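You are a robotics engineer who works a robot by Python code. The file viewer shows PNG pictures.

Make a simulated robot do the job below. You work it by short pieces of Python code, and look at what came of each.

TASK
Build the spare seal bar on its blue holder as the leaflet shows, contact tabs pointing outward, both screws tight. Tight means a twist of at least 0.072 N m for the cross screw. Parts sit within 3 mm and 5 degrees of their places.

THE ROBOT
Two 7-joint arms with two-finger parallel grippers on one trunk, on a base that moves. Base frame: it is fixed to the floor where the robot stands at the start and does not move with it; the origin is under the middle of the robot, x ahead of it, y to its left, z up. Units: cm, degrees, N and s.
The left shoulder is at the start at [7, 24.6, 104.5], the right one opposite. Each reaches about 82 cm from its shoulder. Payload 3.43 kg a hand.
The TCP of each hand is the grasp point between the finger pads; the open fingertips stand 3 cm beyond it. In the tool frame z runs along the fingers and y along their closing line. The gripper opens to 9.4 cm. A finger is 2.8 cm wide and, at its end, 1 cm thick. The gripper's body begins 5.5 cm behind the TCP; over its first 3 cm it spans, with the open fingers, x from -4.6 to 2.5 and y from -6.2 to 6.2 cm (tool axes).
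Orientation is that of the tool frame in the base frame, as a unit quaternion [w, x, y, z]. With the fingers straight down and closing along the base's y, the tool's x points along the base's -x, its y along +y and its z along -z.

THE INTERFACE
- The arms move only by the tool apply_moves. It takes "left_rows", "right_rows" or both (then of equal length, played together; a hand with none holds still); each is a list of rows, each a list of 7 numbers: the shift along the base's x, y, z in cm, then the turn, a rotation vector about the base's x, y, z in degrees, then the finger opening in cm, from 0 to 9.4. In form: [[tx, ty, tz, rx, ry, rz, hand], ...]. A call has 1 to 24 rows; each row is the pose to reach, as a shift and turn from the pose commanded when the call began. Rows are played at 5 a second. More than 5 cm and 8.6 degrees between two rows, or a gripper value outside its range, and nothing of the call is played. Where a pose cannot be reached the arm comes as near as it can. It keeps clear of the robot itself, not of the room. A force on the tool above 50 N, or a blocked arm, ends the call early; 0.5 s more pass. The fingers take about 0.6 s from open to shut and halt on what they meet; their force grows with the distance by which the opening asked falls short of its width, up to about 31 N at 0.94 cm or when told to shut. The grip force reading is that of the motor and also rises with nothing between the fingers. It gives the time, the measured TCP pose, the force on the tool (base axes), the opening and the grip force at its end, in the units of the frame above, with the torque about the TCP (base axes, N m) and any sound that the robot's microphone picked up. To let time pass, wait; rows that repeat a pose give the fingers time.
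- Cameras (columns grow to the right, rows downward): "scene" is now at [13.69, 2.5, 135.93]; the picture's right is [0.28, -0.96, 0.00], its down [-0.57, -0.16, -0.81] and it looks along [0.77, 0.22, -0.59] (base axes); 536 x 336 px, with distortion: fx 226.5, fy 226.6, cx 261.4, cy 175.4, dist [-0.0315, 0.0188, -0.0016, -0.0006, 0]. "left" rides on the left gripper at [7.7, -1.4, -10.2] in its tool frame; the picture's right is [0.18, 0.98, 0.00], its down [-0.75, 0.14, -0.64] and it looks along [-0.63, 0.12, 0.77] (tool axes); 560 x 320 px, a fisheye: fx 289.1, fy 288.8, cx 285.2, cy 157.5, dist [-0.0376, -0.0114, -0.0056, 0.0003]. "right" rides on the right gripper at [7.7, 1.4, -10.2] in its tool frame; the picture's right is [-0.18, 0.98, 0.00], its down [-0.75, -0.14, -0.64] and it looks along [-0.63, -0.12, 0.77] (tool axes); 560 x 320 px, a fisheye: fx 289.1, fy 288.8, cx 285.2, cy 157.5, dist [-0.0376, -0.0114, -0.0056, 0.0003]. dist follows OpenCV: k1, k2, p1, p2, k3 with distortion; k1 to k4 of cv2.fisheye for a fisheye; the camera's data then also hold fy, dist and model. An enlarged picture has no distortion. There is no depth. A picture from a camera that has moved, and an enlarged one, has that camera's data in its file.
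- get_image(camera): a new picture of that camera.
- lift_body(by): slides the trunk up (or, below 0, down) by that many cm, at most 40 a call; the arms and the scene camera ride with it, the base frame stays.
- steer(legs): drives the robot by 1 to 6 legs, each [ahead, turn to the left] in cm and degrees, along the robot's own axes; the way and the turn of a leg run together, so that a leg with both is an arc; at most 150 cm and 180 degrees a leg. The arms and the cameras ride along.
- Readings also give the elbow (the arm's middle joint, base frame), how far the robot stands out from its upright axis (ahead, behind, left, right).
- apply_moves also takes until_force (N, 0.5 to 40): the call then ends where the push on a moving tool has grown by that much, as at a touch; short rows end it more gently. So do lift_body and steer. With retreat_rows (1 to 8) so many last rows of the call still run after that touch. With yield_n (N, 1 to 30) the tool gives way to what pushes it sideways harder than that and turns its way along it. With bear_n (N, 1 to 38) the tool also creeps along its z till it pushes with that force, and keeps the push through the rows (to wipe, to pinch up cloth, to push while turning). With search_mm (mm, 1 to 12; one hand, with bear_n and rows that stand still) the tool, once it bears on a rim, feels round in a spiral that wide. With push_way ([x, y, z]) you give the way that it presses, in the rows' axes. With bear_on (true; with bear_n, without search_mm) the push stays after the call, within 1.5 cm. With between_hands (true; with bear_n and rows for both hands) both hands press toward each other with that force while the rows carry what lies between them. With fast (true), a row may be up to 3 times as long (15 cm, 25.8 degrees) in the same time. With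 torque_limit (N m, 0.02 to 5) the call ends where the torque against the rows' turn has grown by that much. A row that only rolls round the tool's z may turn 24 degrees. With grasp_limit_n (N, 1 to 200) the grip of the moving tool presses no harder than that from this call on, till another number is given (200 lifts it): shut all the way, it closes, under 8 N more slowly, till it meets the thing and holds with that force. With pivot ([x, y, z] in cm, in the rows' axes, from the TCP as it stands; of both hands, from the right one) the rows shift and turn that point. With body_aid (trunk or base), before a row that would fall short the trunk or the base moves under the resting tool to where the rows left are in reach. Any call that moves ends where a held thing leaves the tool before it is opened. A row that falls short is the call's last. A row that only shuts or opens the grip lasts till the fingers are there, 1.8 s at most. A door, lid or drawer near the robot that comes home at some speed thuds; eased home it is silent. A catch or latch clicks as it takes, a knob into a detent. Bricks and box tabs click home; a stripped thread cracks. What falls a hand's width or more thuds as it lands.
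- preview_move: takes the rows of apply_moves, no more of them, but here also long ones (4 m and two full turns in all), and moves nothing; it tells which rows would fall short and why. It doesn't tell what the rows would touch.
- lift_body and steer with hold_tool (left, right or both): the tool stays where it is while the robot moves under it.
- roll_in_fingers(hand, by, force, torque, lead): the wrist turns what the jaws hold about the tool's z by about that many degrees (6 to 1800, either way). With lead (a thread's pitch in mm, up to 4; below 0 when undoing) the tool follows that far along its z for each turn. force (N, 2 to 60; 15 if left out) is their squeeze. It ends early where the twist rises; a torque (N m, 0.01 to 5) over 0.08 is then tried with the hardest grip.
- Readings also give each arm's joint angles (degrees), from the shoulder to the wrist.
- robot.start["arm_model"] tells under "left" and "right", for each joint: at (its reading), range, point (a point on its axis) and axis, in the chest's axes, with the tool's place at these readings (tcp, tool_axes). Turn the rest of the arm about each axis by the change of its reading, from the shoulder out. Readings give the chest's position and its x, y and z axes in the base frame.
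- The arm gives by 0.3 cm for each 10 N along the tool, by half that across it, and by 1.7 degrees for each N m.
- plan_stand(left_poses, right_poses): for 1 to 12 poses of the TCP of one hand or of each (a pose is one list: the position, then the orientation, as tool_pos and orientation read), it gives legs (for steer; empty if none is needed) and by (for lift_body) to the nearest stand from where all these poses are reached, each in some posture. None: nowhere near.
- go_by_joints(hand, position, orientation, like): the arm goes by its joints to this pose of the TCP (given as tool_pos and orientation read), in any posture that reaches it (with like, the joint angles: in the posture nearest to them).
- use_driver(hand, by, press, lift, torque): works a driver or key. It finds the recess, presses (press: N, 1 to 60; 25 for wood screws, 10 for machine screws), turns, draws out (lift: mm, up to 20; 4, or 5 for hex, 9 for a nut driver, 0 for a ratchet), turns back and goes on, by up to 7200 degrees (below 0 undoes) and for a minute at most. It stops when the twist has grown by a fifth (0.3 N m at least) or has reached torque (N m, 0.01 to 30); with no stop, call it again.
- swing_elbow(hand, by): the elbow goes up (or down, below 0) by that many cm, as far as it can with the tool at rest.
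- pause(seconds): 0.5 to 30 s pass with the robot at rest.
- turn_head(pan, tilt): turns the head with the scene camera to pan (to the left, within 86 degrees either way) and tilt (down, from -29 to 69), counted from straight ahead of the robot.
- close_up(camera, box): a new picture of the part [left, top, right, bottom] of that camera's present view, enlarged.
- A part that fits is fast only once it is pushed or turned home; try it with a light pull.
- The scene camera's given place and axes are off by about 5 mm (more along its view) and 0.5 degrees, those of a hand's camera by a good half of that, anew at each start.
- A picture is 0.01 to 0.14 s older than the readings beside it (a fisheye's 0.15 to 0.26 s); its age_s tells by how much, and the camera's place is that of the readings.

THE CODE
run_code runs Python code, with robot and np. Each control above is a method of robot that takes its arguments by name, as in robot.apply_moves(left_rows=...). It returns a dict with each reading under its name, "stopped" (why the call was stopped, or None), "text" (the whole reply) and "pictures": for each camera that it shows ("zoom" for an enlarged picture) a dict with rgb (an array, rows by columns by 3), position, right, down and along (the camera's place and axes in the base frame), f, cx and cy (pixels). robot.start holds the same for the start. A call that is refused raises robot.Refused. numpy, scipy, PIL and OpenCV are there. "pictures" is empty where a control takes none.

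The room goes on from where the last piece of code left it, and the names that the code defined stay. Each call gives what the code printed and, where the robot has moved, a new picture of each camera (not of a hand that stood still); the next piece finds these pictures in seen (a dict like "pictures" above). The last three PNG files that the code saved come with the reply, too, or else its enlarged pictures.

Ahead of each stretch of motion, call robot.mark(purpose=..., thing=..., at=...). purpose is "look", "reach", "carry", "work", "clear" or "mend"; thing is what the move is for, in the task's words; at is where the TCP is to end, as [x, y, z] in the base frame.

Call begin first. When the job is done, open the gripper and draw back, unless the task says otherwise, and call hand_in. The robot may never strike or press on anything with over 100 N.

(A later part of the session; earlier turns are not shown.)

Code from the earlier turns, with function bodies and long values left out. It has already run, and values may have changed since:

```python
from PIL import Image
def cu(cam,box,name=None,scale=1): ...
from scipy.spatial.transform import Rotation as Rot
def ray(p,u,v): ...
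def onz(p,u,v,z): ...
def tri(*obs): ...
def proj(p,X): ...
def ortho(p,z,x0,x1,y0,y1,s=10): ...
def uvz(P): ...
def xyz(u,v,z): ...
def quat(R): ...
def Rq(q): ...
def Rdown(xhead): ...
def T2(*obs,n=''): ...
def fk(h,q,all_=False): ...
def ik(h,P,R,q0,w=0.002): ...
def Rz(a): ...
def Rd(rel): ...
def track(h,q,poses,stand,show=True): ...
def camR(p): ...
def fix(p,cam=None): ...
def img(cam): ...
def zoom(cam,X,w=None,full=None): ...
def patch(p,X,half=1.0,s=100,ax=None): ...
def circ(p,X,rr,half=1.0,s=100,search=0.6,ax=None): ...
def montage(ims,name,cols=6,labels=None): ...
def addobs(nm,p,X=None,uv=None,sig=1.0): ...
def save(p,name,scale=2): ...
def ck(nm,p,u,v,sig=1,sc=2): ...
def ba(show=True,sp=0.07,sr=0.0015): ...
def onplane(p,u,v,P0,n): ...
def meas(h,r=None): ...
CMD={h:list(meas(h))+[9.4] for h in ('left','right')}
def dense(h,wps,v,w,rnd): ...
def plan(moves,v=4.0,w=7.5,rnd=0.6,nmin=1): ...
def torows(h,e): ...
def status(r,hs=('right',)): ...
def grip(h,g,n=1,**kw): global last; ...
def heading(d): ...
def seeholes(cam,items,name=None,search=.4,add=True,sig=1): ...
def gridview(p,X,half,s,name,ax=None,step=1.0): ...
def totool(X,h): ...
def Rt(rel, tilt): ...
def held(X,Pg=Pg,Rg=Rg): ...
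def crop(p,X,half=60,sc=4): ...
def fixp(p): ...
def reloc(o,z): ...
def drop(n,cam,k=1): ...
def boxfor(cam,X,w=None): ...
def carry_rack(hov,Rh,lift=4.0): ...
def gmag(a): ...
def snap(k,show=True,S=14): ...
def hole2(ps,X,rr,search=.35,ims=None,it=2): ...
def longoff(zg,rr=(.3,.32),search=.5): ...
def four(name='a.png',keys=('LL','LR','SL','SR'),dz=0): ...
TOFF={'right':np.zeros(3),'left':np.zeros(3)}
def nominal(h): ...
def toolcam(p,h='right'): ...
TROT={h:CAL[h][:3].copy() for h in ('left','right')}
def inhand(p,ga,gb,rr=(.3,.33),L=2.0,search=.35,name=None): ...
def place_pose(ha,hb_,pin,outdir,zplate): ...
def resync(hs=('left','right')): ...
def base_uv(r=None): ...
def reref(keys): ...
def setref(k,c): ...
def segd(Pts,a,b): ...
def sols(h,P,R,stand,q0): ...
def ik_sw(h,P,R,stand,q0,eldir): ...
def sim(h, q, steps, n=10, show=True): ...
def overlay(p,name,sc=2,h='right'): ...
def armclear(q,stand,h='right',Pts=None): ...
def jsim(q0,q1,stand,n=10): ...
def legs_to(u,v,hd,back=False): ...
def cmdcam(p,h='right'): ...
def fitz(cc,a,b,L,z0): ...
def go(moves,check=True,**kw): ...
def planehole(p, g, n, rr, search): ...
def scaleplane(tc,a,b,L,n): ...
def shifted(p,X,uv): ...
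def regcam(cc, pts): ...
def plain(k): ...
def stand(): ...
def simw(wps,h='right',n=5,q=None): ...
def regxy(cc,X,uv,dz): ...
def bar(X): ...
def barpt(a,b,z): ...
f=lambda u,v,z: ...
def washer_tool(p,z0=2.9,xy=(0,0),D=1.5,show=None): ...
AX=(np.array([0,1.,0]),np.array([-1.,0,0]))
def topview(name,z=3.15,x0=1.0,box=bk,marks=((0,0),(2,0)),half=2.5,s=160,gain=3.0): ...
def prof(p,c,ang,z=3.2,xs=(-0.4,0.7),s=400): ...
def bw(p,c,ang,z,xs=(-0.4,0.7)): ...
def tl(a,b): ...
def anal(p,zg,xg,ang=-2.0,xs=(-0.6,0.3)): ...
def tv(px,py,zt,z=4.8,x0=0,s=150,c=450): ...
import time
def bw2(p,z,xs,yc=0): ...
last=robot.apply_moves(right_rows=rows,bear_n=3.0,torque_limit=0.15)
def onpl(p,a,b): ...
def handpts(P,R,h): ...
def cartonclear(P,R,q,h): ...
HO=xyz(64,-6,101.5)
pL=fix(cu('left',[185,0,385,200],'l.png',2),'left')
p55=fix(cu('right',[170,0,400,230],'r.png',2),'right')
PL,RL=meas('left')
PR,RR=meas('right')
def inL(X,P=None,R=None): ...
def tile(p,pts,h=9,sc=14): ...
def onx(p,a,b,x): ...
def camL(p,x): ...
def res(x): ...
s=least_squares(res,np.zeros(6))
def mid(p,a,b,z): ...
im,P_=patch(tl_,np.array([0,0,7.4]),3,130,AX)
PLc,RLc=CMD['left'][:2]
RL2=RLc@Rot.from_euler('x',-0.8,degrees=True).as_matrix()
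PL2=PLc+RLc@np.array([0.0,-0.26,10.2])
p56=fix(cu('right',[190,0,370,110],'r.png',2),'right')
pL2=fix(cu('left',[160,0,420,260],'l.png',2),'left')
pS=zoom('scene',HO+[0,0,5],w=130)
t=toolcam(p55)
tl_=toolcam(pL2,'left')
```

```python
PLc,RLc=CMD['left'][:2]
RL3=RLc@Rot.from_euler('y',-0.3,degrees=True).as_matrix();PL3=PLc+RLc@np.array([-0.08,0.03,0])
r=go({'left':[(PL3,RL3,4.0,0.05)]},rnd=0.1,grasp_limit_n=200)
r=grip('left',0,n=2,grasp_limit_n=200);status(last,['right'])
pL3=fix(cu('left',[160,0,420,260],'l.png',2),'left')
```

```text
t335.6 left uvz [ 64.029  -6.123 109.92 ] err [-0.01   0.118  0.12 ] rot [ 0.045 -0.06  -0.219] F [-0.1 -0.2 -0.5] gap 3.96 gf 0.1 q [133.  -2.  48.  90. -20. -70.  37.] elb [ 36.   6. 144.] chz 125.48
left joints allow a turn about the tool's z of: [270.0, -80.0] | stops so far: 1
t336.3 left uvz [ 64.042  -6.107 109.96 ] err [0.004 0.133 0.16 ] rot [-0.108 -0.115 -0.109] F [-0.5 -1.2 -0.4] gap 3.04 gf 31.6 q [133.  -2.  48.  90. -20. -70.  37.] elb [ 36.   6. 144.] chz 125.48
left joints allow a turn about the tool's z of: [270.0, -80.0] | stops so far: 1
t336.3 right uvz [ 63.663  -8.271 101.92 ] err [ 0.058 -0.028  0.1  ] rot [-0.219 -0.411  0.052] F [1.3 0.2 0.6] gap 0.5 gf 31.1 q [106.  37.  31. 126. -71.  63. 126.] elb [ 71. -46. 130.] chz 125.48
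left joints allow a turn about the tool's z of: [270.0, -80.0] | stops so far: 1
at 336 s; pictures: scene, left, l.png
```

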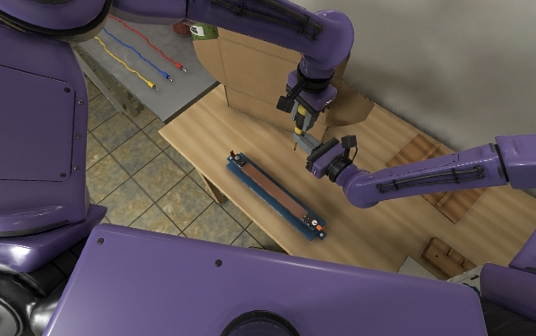

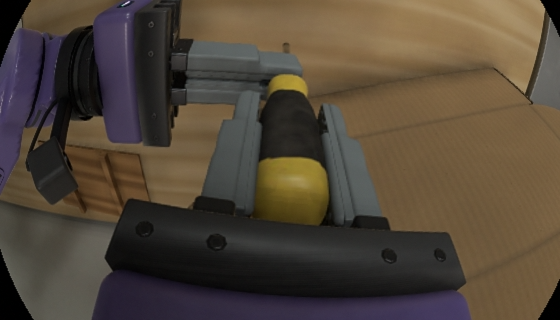

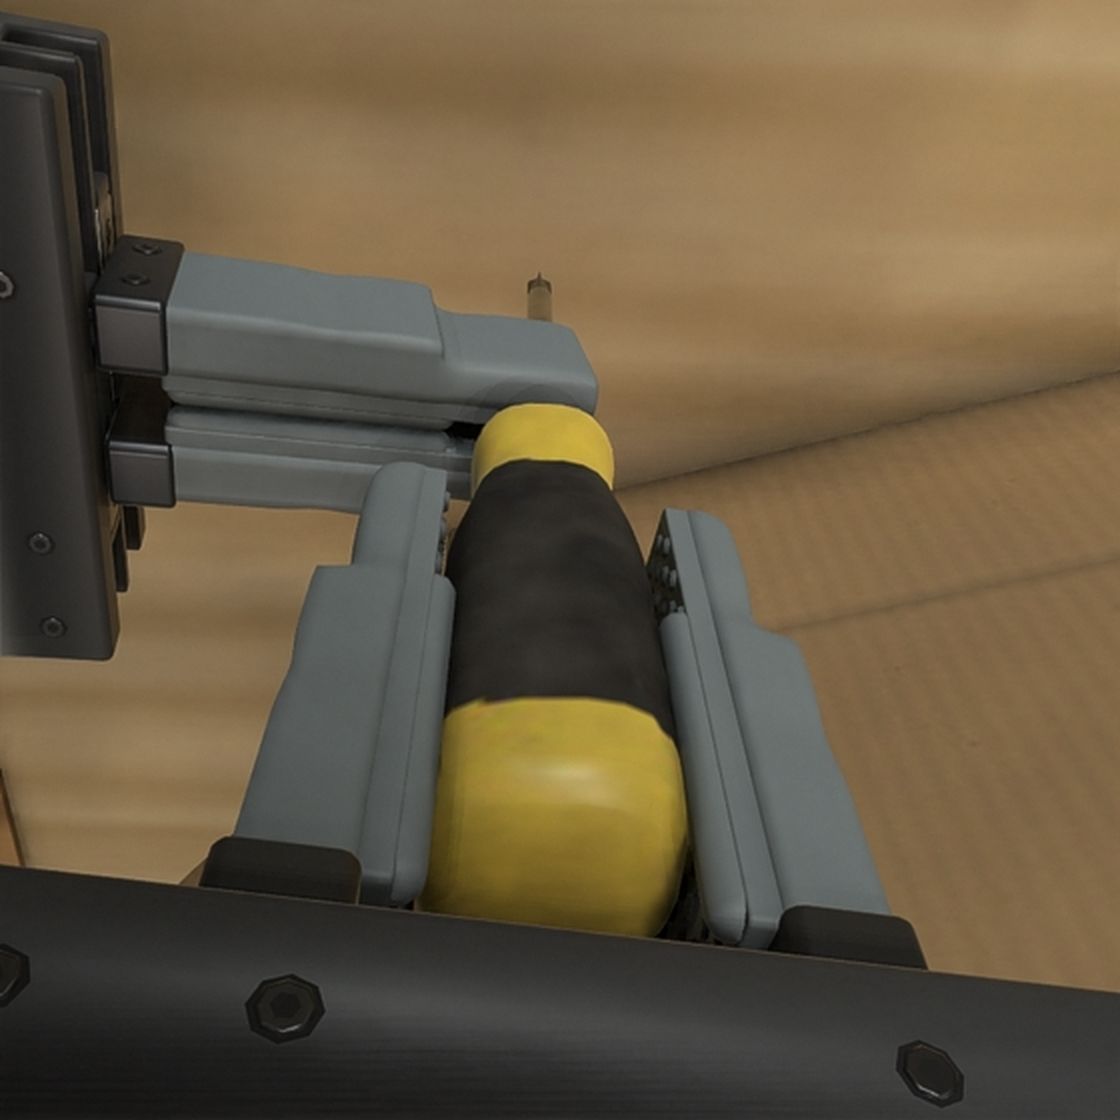

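```python
HAND=dict(L=[x.copy() if hasattr(x,'copy') else x for x in CMD['left']],R=[x.copy() if hasattr(x,'copy') else x for x in CMD['right']])
r=grip('right',3.0,n=1)
PLc=CMD['left'][0].copy();zR=CMD['right'][1][:,2].copy();zR[2]=0
RLh=Rd(170);SLc=xyz(51.3,6.2,92.3)
robot.mark(purpose='carry',thing='screwdriver',at=[float(x) for x in SLc+[0,0,17.5]])
r=go({'left':[(PLc+zR*3+[0,0,0.5],CMD['left'][1],0,1.5),(xyz(57,2.5,112.3),RLh,0,3),(SLc+[0,0,16.8+2.0],RLh,0,2)]},rnd=0.45)
time.sleep(0.4)
def views(X,tag=''):
    global vL,vR,vS,mL,mR,mS
    vL=zoom('left',X,w=70);vR=zoom('right',X,w=70);vS=zoom('scene',X)
    a,mL=crop(vL,X,200,2);b,mR=crop(vR,X,200,2);c_,mS=crop(vS,X,80,5)
    Image.fromarray(a).save('l.png');Image.fromarray(b).save('r.png');Image.fromarray(c_).save('s.png')
views(SLc+[0,0,0.8])
```

```text
t336.9 right uvz [ 63.568  -8.427 101.84 ] err [-0.036 -0.184  0.02 ] rot [-0.223 -0.401  0.193] F [-0.1  1.   0.1] gap 3.01 gf 0.0 q [106.  37.  31. 126. -71.  63. 126.] elb [ 71. -46. 130.] chz 125.48
right joints allow a turn about the tool's z of: [50.0, -320.0] | stops so far: 1
t339.7 left uvz [ 51.242   6.234 111.28 ] err [-0.058  0.034  0.18 ] rot [ 0.104 -0.049 -0.11 ] F [-0.5  0.2 -0.3] gap 3.02 gf 30.2 q [148.  27.  36. 118. -29. -68.  29.] elb [ 23.  15. 146.] chz 125.35
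left joints allow a turn about the tool's z of: [270.0, -190.0] | stops so far: 1
at 340 s; pictures: scene, right, left, l.png, r.png, s.png
```

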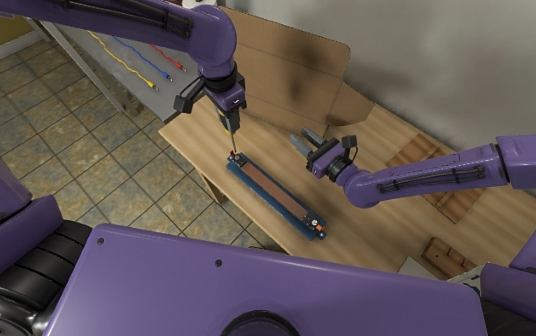

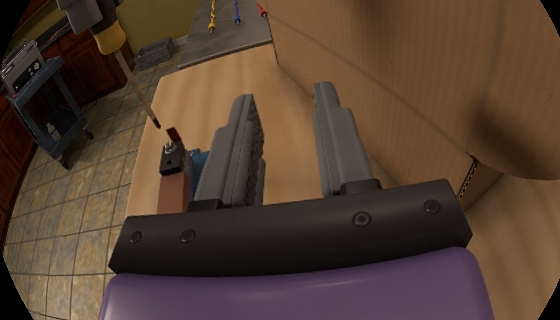

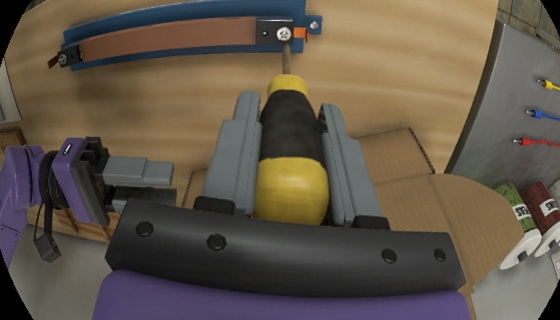

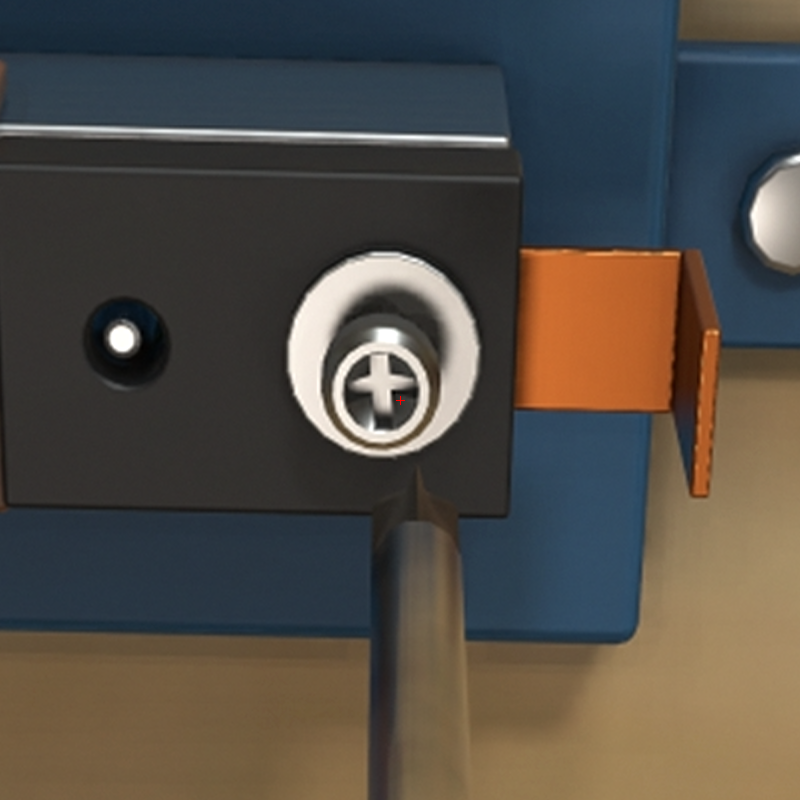

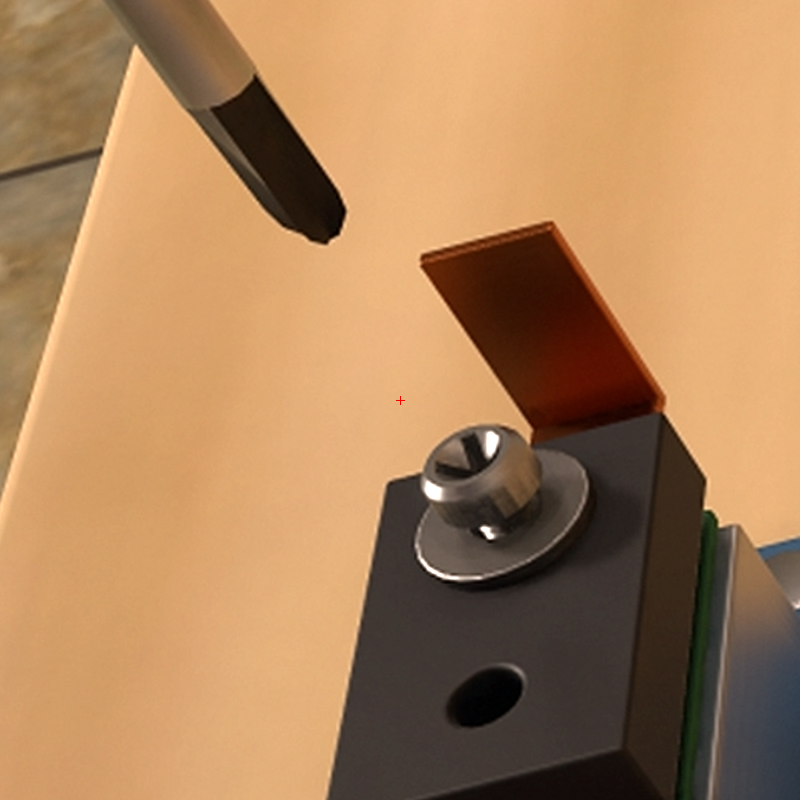

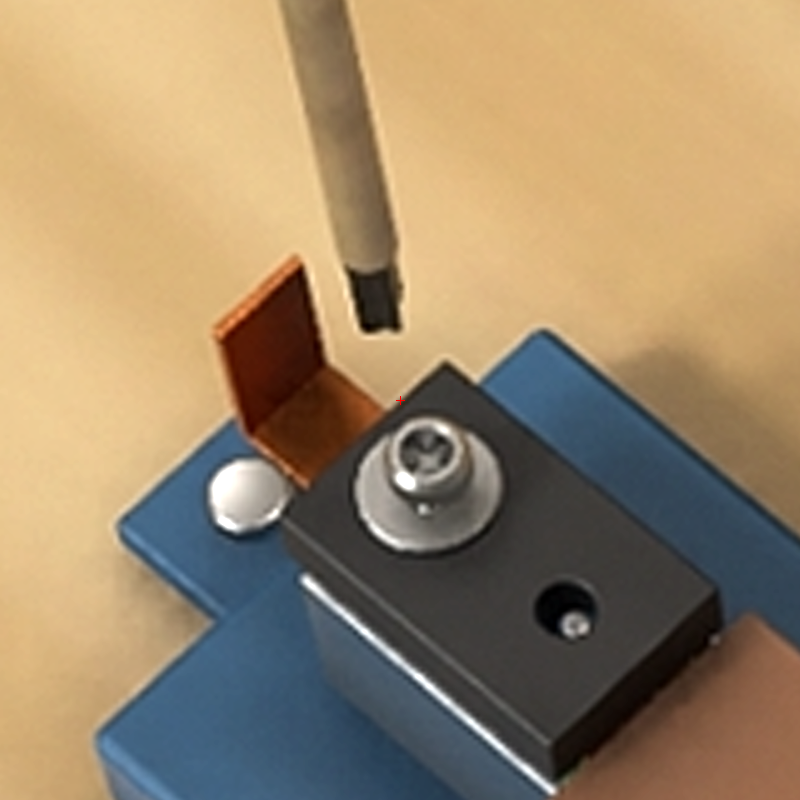

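```python
def offs(hL,hR,hS,tL,tR_,tS):
    H,e=tri((vL,*mL(*hL)),(vR,*mR(*hR)));print('head',uvz(H),e)
    cams=[shifted(vL,H,mL(*hL)),shifted(vR,H,mR(*hR))]+([shifted(vS,H,mS(*hS))] if hS else [])
    T,e=tri((cams[0],*mL(*tL)),(cams[1],*mR(*tR_)));print('L+R',uvz(T-H),e)
    if hS and tS:
        T2_,e=tri((cams[1],*mR(*tR_)),(cams[2],*mS(*tS)));print('R+S',uvz(T2_-H),e)
        T3,e=tri((cams[0],*mL(*tL)),(cams[1],*mR(*tR_)),(cams[2],*mS(*tS)));print('all',uvz(T3-H),e)
    return H,T
H,T=offs((381,392),(467,456),(428,450),(416,484),(328,243),(385,328))
PL,RL=meas('left');print('tip in tool',RL.T@(T-PL),CMD['left'][1].T@(T-CMD['left'][0]))
tl_=toolcam(vL,'left')
for z in (16.6,16.9): print(onz(tl_,*mL(416,484),z))
print(onz(tl_,*mL(415,545),15.3))
```

```text
head [51.487  6.096 92.414] [0.053, 0.053]
L+R [-0.021  0.238  2.191] [0.01, 0.01]
R+S [-0.028  0.246  2.187] [0.009, 0.009]
all [-0.023  0.243  2.192] [0.01, 0.013, 0.008]
tip in tool [-0.194  0.106 16.675] [-0.14   0.161 16.495]
[ 0.142  0.025 16.6  ]
[ 0.052  0.043 16.9  ]
[ 0.141  0.014 15.3  ]
at 340 s; pictures: none, as the robot has not moved
```

```python
P1=CMD['left'][0]+xyz(0.02,-0.24,-1.58)
r=go({'left':[(P1,RLh,0,0.6)]},rnd=0.3)
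time.sleep(0.4)
views(H+[0,0,0.3])
```

```text
t340.9 left uvz [ 51.195   5.918 109.87 ] err [-0.125 -0.042  0.35 ] rot [-0.104  0.049 -0.11 ] F [ 0.1  0.1 -1.1] gap 3.02 gf 31.3 q [146.  26.  35. 118. -31. -65.  29.] elb [ 24.  14. 146.] chz 125.35
left joints allow a turn about the tool's z of: [270.0, -190.0] | stops so far: 1
at 341 s; pictures: scene, left, l.png, r.png, s.png
```

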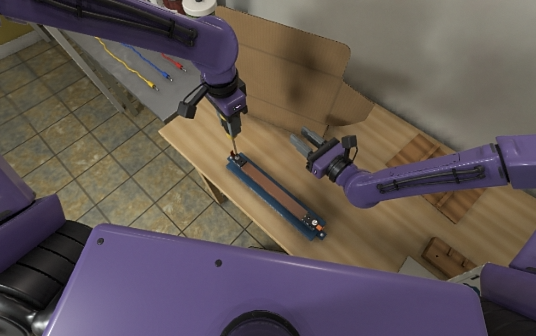

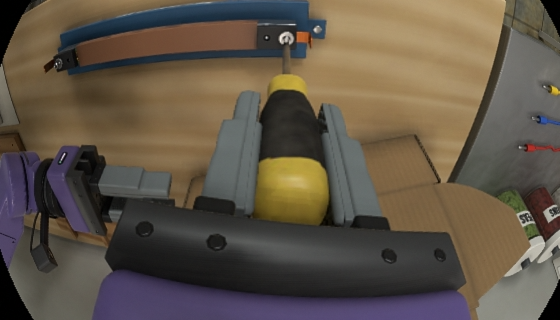

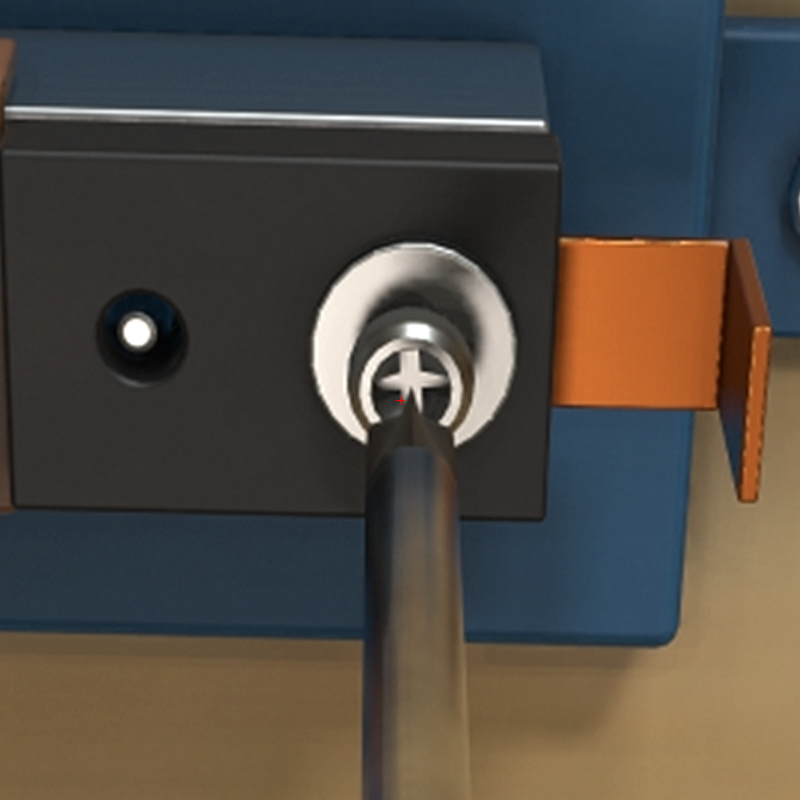

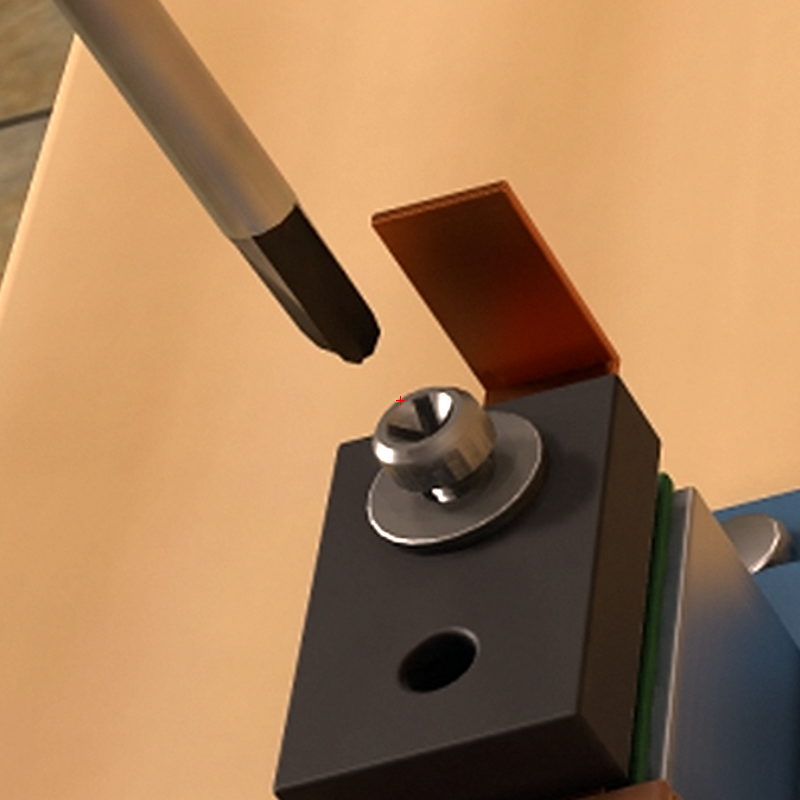

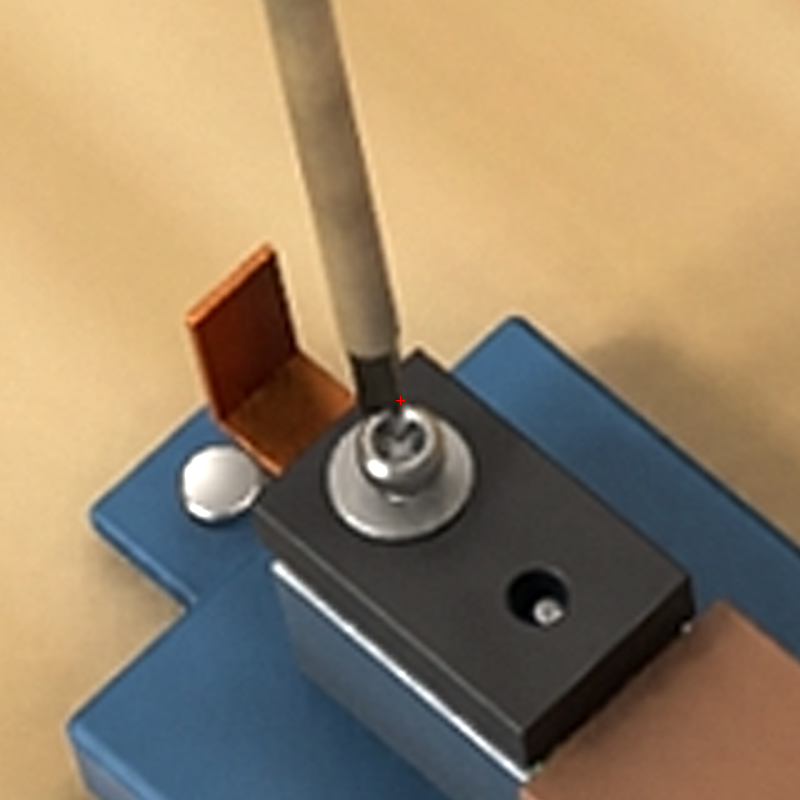

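```python
H,T=offs((411,393),(419,417),(399,437),(411,413),(361,363),None)
d=uvz(T-H)
if np.hypot(d[0],d[1])<0.15 and 0.3<d[2]<1.0:
    robot.mark(purpose='work',thing='left cross screw',at=[float(x) for x in CMD['left'][0]+[0,0,-1.4]])
    last=robot.use_driver(hand='left',by=3600,press=10,lift=4,torque=0.13)
    resync(['left']);print(last['text'])
    time.sleep(0.3);views(H+[0,0,-0.3])
```

```text
head [51.513  6.17  92.444] [0.013, 0.013]
L+R [-0.1   -0.019  0.704] [0.024, 0.024]
time: 397.6
left_tool_pos: [34.83, 38.08, 109.06]
left_orientation: [-0.001, 0.987, -0.16, 0.0]
left_contact_force: [-0.1, -0.4, -1.4]
left_torque: [0.01, 0.03, -0.03]
left_finger_gap: 3.02
left_finger_force: 30.9
left_joint angles: [105.4, 47.9, 78.5, 118.2, -49.0, -102.9, -170.5]
left_elbow: [1.81, 32.81, 130.6]
right_tool_pos: [53.75, 35.01, 101.84]
right_orientation: [-0.568, 0.371, 0.658, 0.327]
right_contact_force: [0.0, -0.6, 0.3]
right_torque: [0.0, 0.0, 0.0]
right_finger_gap: 3.01
right_finger_force: 0.1
right_joint angles: [106.3, 37.4, 30.7, 126.5, -70.7, 62.9, 126.2]
right_elbow: [83.76, 10.61, 129.71]
trunk travel left (down, up): [-83.3, 0.7]
robot x, y, heading: [35.74, -6.86, 73.0]
stands out: [49.4, 27.2, 51.0, 48.6]
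chest position: [35.83, -6.95, 125.3]
chest axes: [[0.2929, 0.9562, -0.0001], [-0.9562, 0.2929, 0.0], [0.0, 0.0001, 1.0]]
head pan, tilt: [9.9, 66.0]
stops so far: 1
turned: 504.0
at 398 s; pictures: scene, left, l.png, r.png, s.png
```

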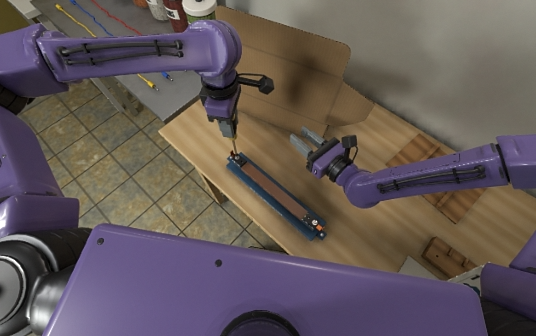

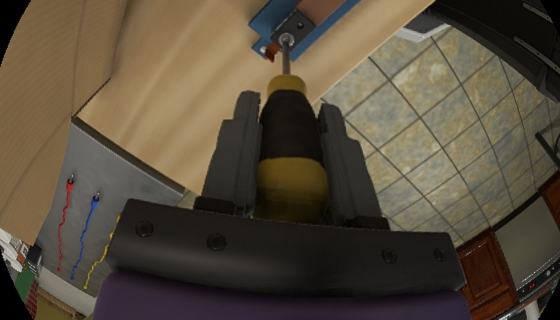

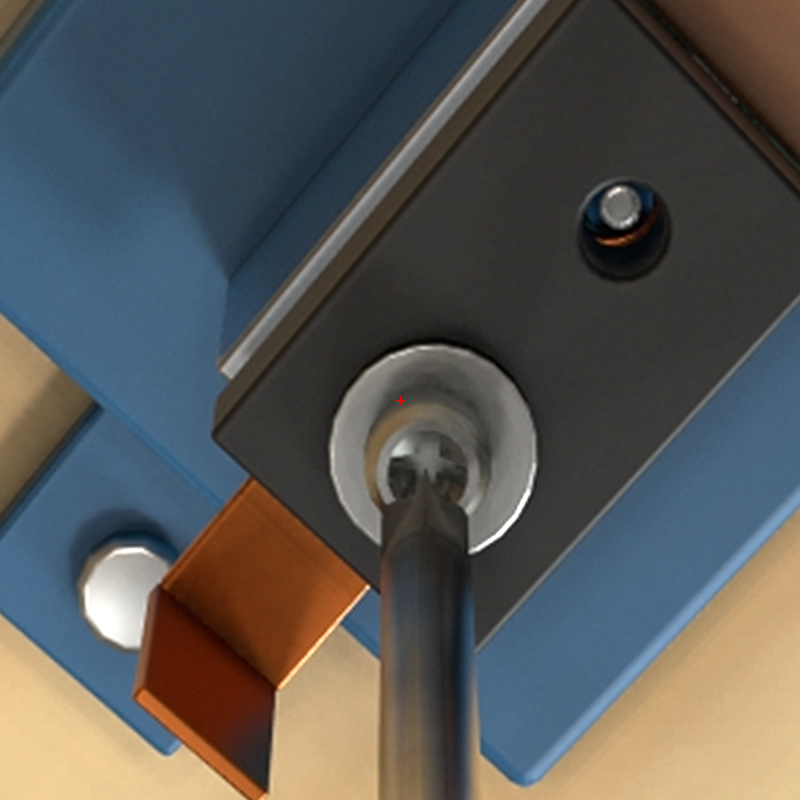

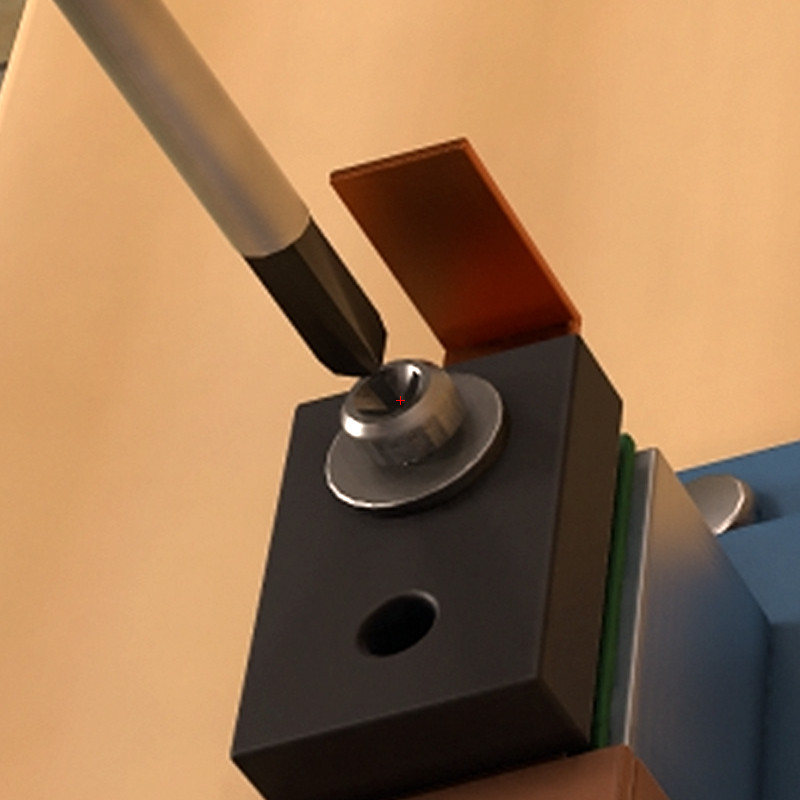

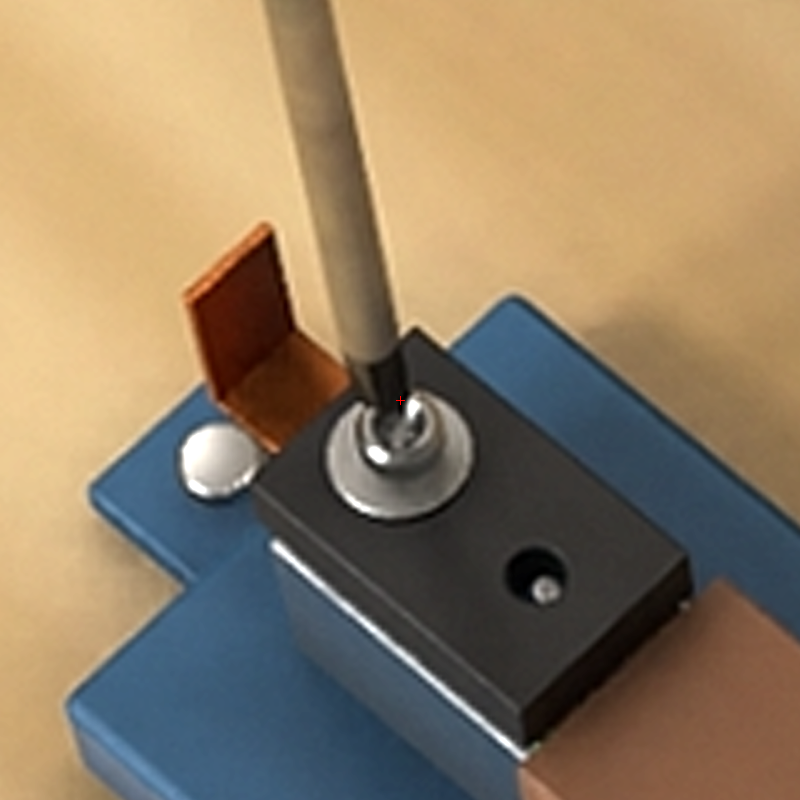

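```python
def drive(**kw):
    global last
    last=robot.use_driver(hand='left',**kw);resync(['left'])
    known=('left_','right_','trunk','robot x','stands','chest','head pan')
    print(' | '.join(l for l in last['text'].split('\n') if not l.startswith(known)),'| stopped:',last['stopped'],'| tcp',uvz(meas('left')[0]),'hd',round(heading(meas('left')[1][:,0])),'lean',np.degrees(np.arccos(-meas('left')[1][2,2])).round(1),'q',last['left_joint angles'],'T',last['left_torque'],'F',last['left_contact_force'],'gap',last['left_finger_gap'])
drive(by=3600,press=10,lift=4,torque=0.13)
time.sleep(0.3);views(H+[0,0,-0.3])
```

```text
code193:5: RuntimeWarning: invalid value encountered in arccos
  print(' | '.join(l for l in last['text'].split('\n') if not l.startswith(known)),'| stopped:',last['stopped'],'| tcp',uvz(meas('left')[0]),'hd',round(heading(meas('left')[1][:,0])),'lean',np.degrees(np.arccos(-meas('left')[1][2,2])).round(1),'q',last['left_joint angles'],'T',last['left_torque'],'F',last['left_contact_force'],'gap',last['left_finger_gap'])
time: 436.0 | stops so far: 1 | turned: 772.0 | stopped: the twist has grown | stopped: the twist has grown | tcp [ 51.304   6.075 108.43 ] hd -27 lean nan q [127.5, 40.1, 53.6, 118.3, -45.6, -81.8, -150.2] T [0.0, 0.03, -0.05] F [0.2, 0.4, 1.0] gap 3.01
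at 436 s; pictures: scene, left, l.png, r.png, s.png
```

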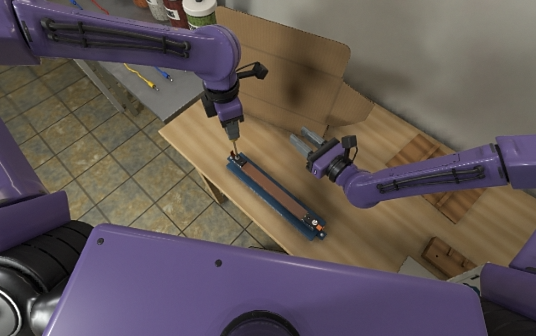

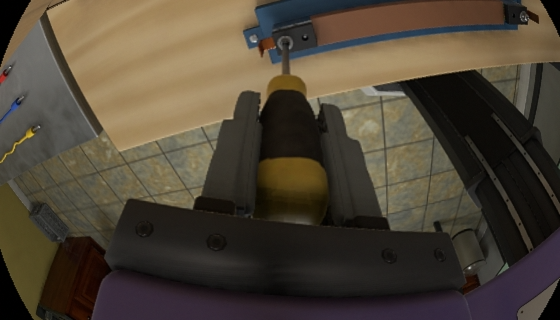

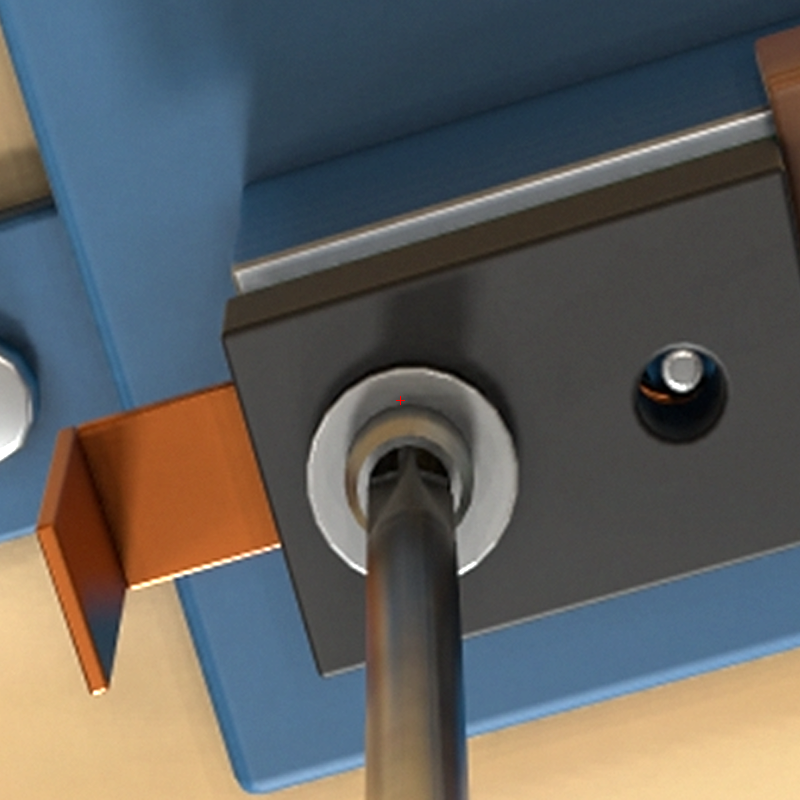

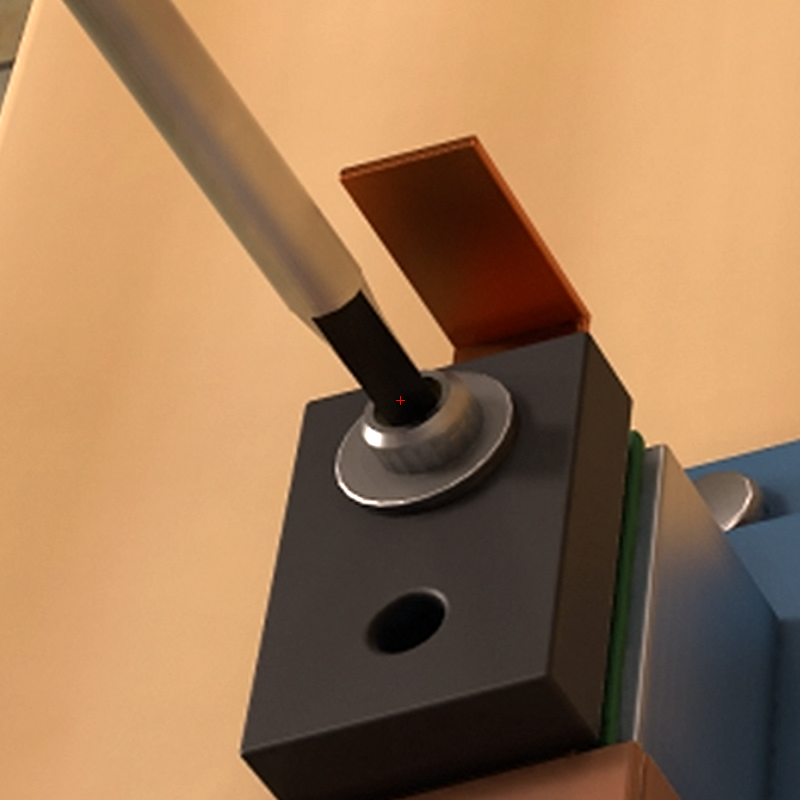

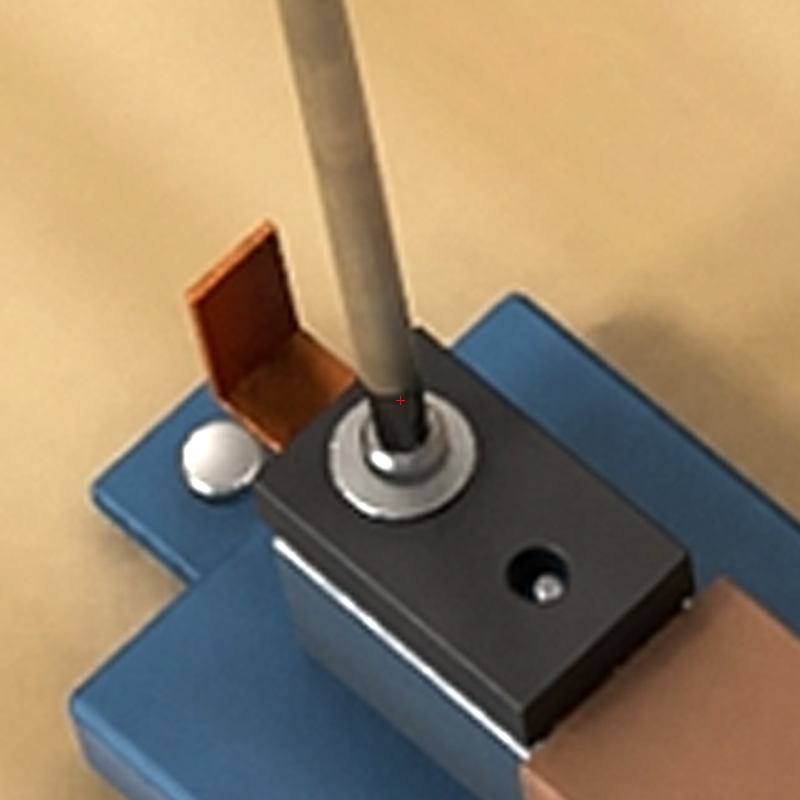

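```python
v_=zoom('right',H+[0,0,-0.6],w=50);Image.fromarray(crop(v_,H+[0,0,-0.6],130,4)[0]).save('r.png')
print(last['text'][-200:])
```

```text
[35.85, -6.93, 125.38]
chest axes: [[0.2929, 0.9562, -0.0004], [-0.9562, 0.2929, 0.0001], [0.0002, 0.0003, 1.0]]
head pan, tilt: [9.9, 66.0]
stops so far: 1
turned: 772.0
stopped: the twist has grown
at 436 s; pictures: r.png
```

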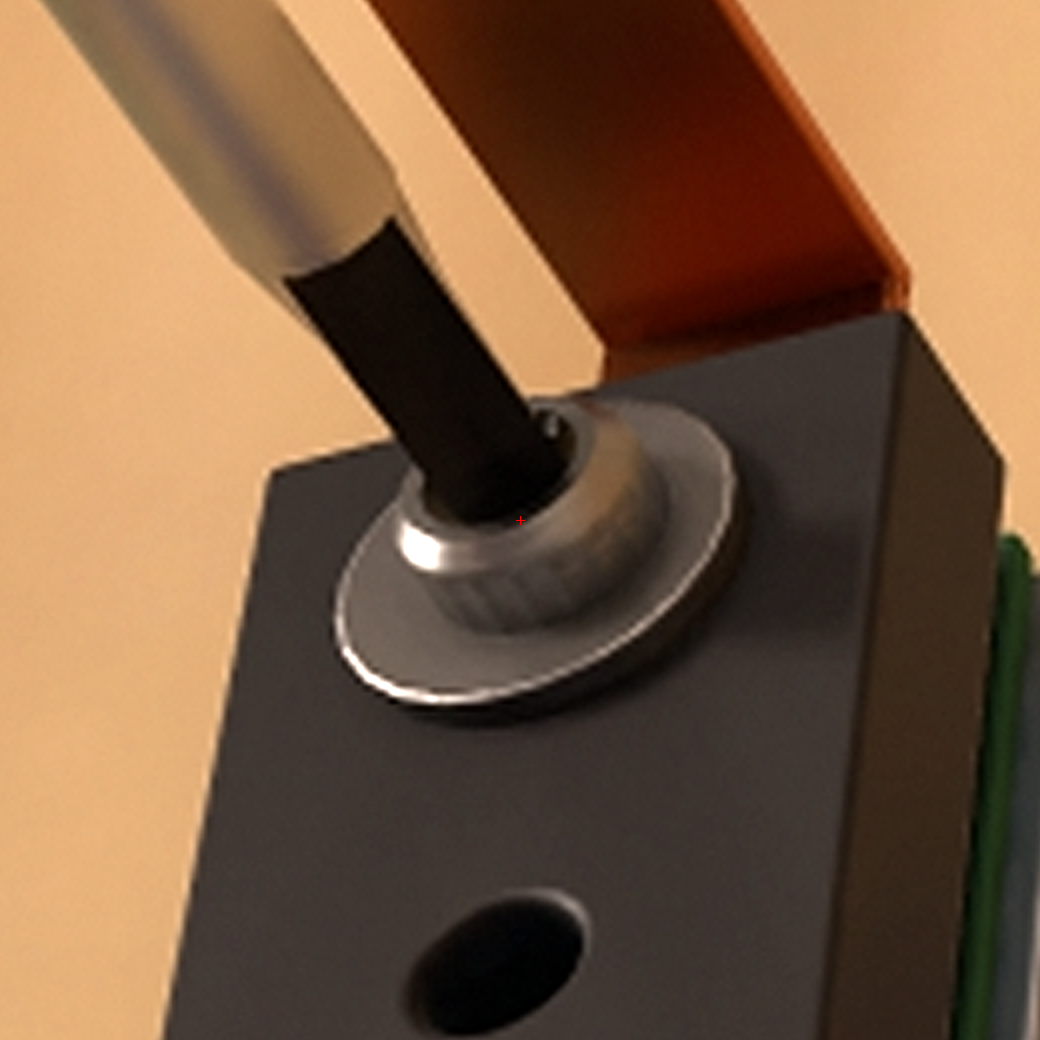

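```python
h0=heading(meas('left')[1][:,0])
rows=[[0,0,0,0,0,0,0]]*3+[[0,0,0,0,0,-float(k),0] for k in np.arange(1.5,15.1,1.5)]
last=robot.apply_moves(left_rows=rows,bear_n=10,torque_limit=0.12);resync(['left'])
print(last['stopped'],'turned',h0-heading(meas('left')[1][:,0]),'T',last['left_torque'],'F',last['left_contact_force'],uvz(meas('left')[0]))
print([l for l in last['text'].split('\n') if not l.startswith(('left_','right_','trunk','robot x','stands','chest','head pan'))])
```

```text
stopped in row 8 (left hand): the torque grew by the amount asked; the commanded pose is now the measured one turned 4.038585604212084 T [-0.19, 0.06, 0.01] F [-0.1, -2.1, 1.1] [ 51.377   6.237 108.33 ]
['time: 438.0', "left joints allow a turn about the tool's z of: [60.0, -300.0]", 'stops so far: 1', 'stopped in row 8 (left hand): the torque grew by the amount asked; the commanded pose is now the measured one']
at 438 s; pictures: scene, left
```

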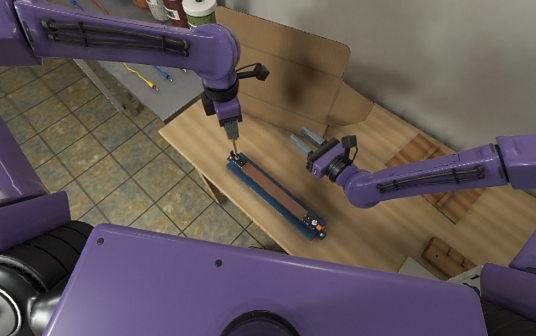

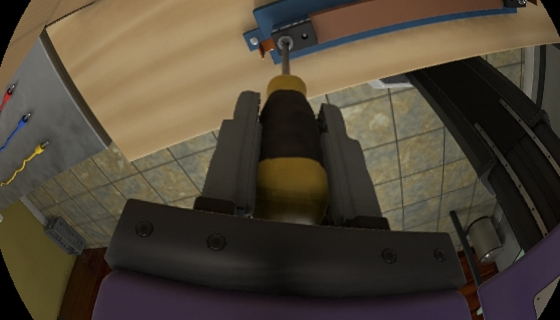

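```python
PLc,RLc=CMD['left'][0].copy(),CMD['left'][1].copy()
SRc=xyz(50.85,-23.85,92.4);RL2=Rd(-20)
PRc,RRc=CMD['right'][0].copy(),CMD['right'][1].copy();Ppark=PRc+xyz(6.5,-5,-1)
wl=[(PLc+[0,0,3.0],RLc,0,1.2),(xyz(51,-9,112.5),RL2,0),(SRc+[0,0,16.7+2.8],RL2,0),(SRc+[0,0,16.7+1.9],RL2,0,0.9)]
wr=[(Ppark,RRc,3.0,1.4),(Ppark,RRc,3.0,0.001)]
simw(wl,'left');q=simw(wr[:1],'right');print(cartonclear(Ppark,RRc,q,'right'))
pl_=plan({'left':wl},4.0,7.5,0.45)['left'];n=len(pl_);print(n)
pr_=plan({'right':wr[:1]},4.0,7.5,0.45)['right'];print(len(pr_))
pr_=np.r_[pr_,np.repeat(pr_[-1:],n-len(pr_),0)]
print(robot.preview_move(left_rows=torows('left',pl_),right_rows=torows('right',pr_))['text'])
```

```text
[ 51.   6. 111.] [ 130.   41.   56.  117.  -40.  -86. -155.] err 0.00 clear [49.2 56.6 54.  51.4] elbow [ 22.  21. 139.]
[ 51.  -9. 112.] [ 135.   19.   63.  120.  -33.  -76. -129.] err 0.00 clear [49.2 56.6 41.  37.6] elbow [ 29.  13. 144.]
[ 51. -24. 112.] [ 136.   -5.   74.  109.  -28.  -72. -116.] err 0.00 clear [49.2 56.4 28.2 24. ] elbow [ 36.   2. 145.]
[ 51. -24. 111.] [ 136.   -6.   73.  110.  -29.  -70. -116.] err 0.00 clear [49.2 56.2 27.7 23.6] elbow [ 36.   2. 145.]
[ 70. -13. 101.] [111.  46.  22. 121. -87.  57. 143.] err 0.00 clear [14.2  9.2 10.3 15.6] elbow [ 70. -52. 130.]
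(np.float64(4.1), array([41.3, 34.9, 15.2,  9.3]))
13
8
every row is in reach
at 438 s; pictures: scene
```

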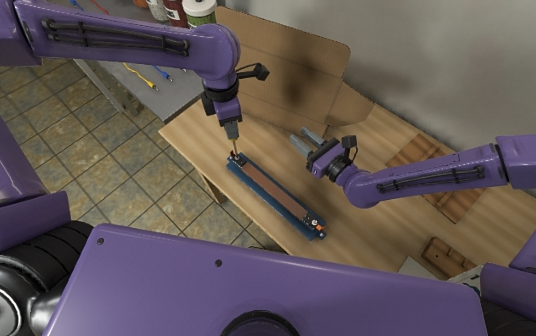

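```python
robot.mark(purpose='carry',thing='screwdriver',at=[float(x) for x in SRc+[0,0,17.4]])
last=robot.apply_moves(left_rows=torows('left',pl_),right_rows=torows('right',pr_))
for h,e in (('left',pl_),('right',pr_)):
    z=e[-1];CMD[h]=[z[:3].copy(),Rot.from_quat(z[3:7]).as_matrix(),float(z[7])]
status(last,['left','right'])
time.sleep(0.4)
X=SRc+[0,0,0.8]
vL=zoom('left',X,w=70);vS=zoom('scene',X)
a,mL=crop(vL,X,200,2);c_,mS=crop(vS,X,80,5);Image.fromarray(a).save('l.png');Image.fromarray(c_).save('s.png')
```

```text
t441.0 left uvz [ 50.703 -23.623 111.05 ] err [-0.147  0.227  0.05 ] rot [ 0.14  -0.215  0.02 ] F [ 0.7 -0.2 -1.7] gap 3.01 gf 31.3 q [ 136.   -6.   73.  110.  -30.  -70. -116.] elb [ 36.   2. 145.] chz 125.35
t441.0 right uvz [ 70.05  -13.311 100.78 ] err [-0.054 -0.068 -0.04 ] rot [-0.116 -0.443  0.305] F [-0.3  0.4 -0.3] gap 3.01 gf 0.1 q [111.  47.  22. 121. -87.  57. 143.] elb [ 70. -52. 130.] chz 125.35
left joints allow a turn about the tool's z of: [120.0, -100.0] | right joints allow a turn about the tool's z of: [30.0, -310.0] | stops so far: 1
at 441 s; pictures: scene, right, left, l.png, s.png
```

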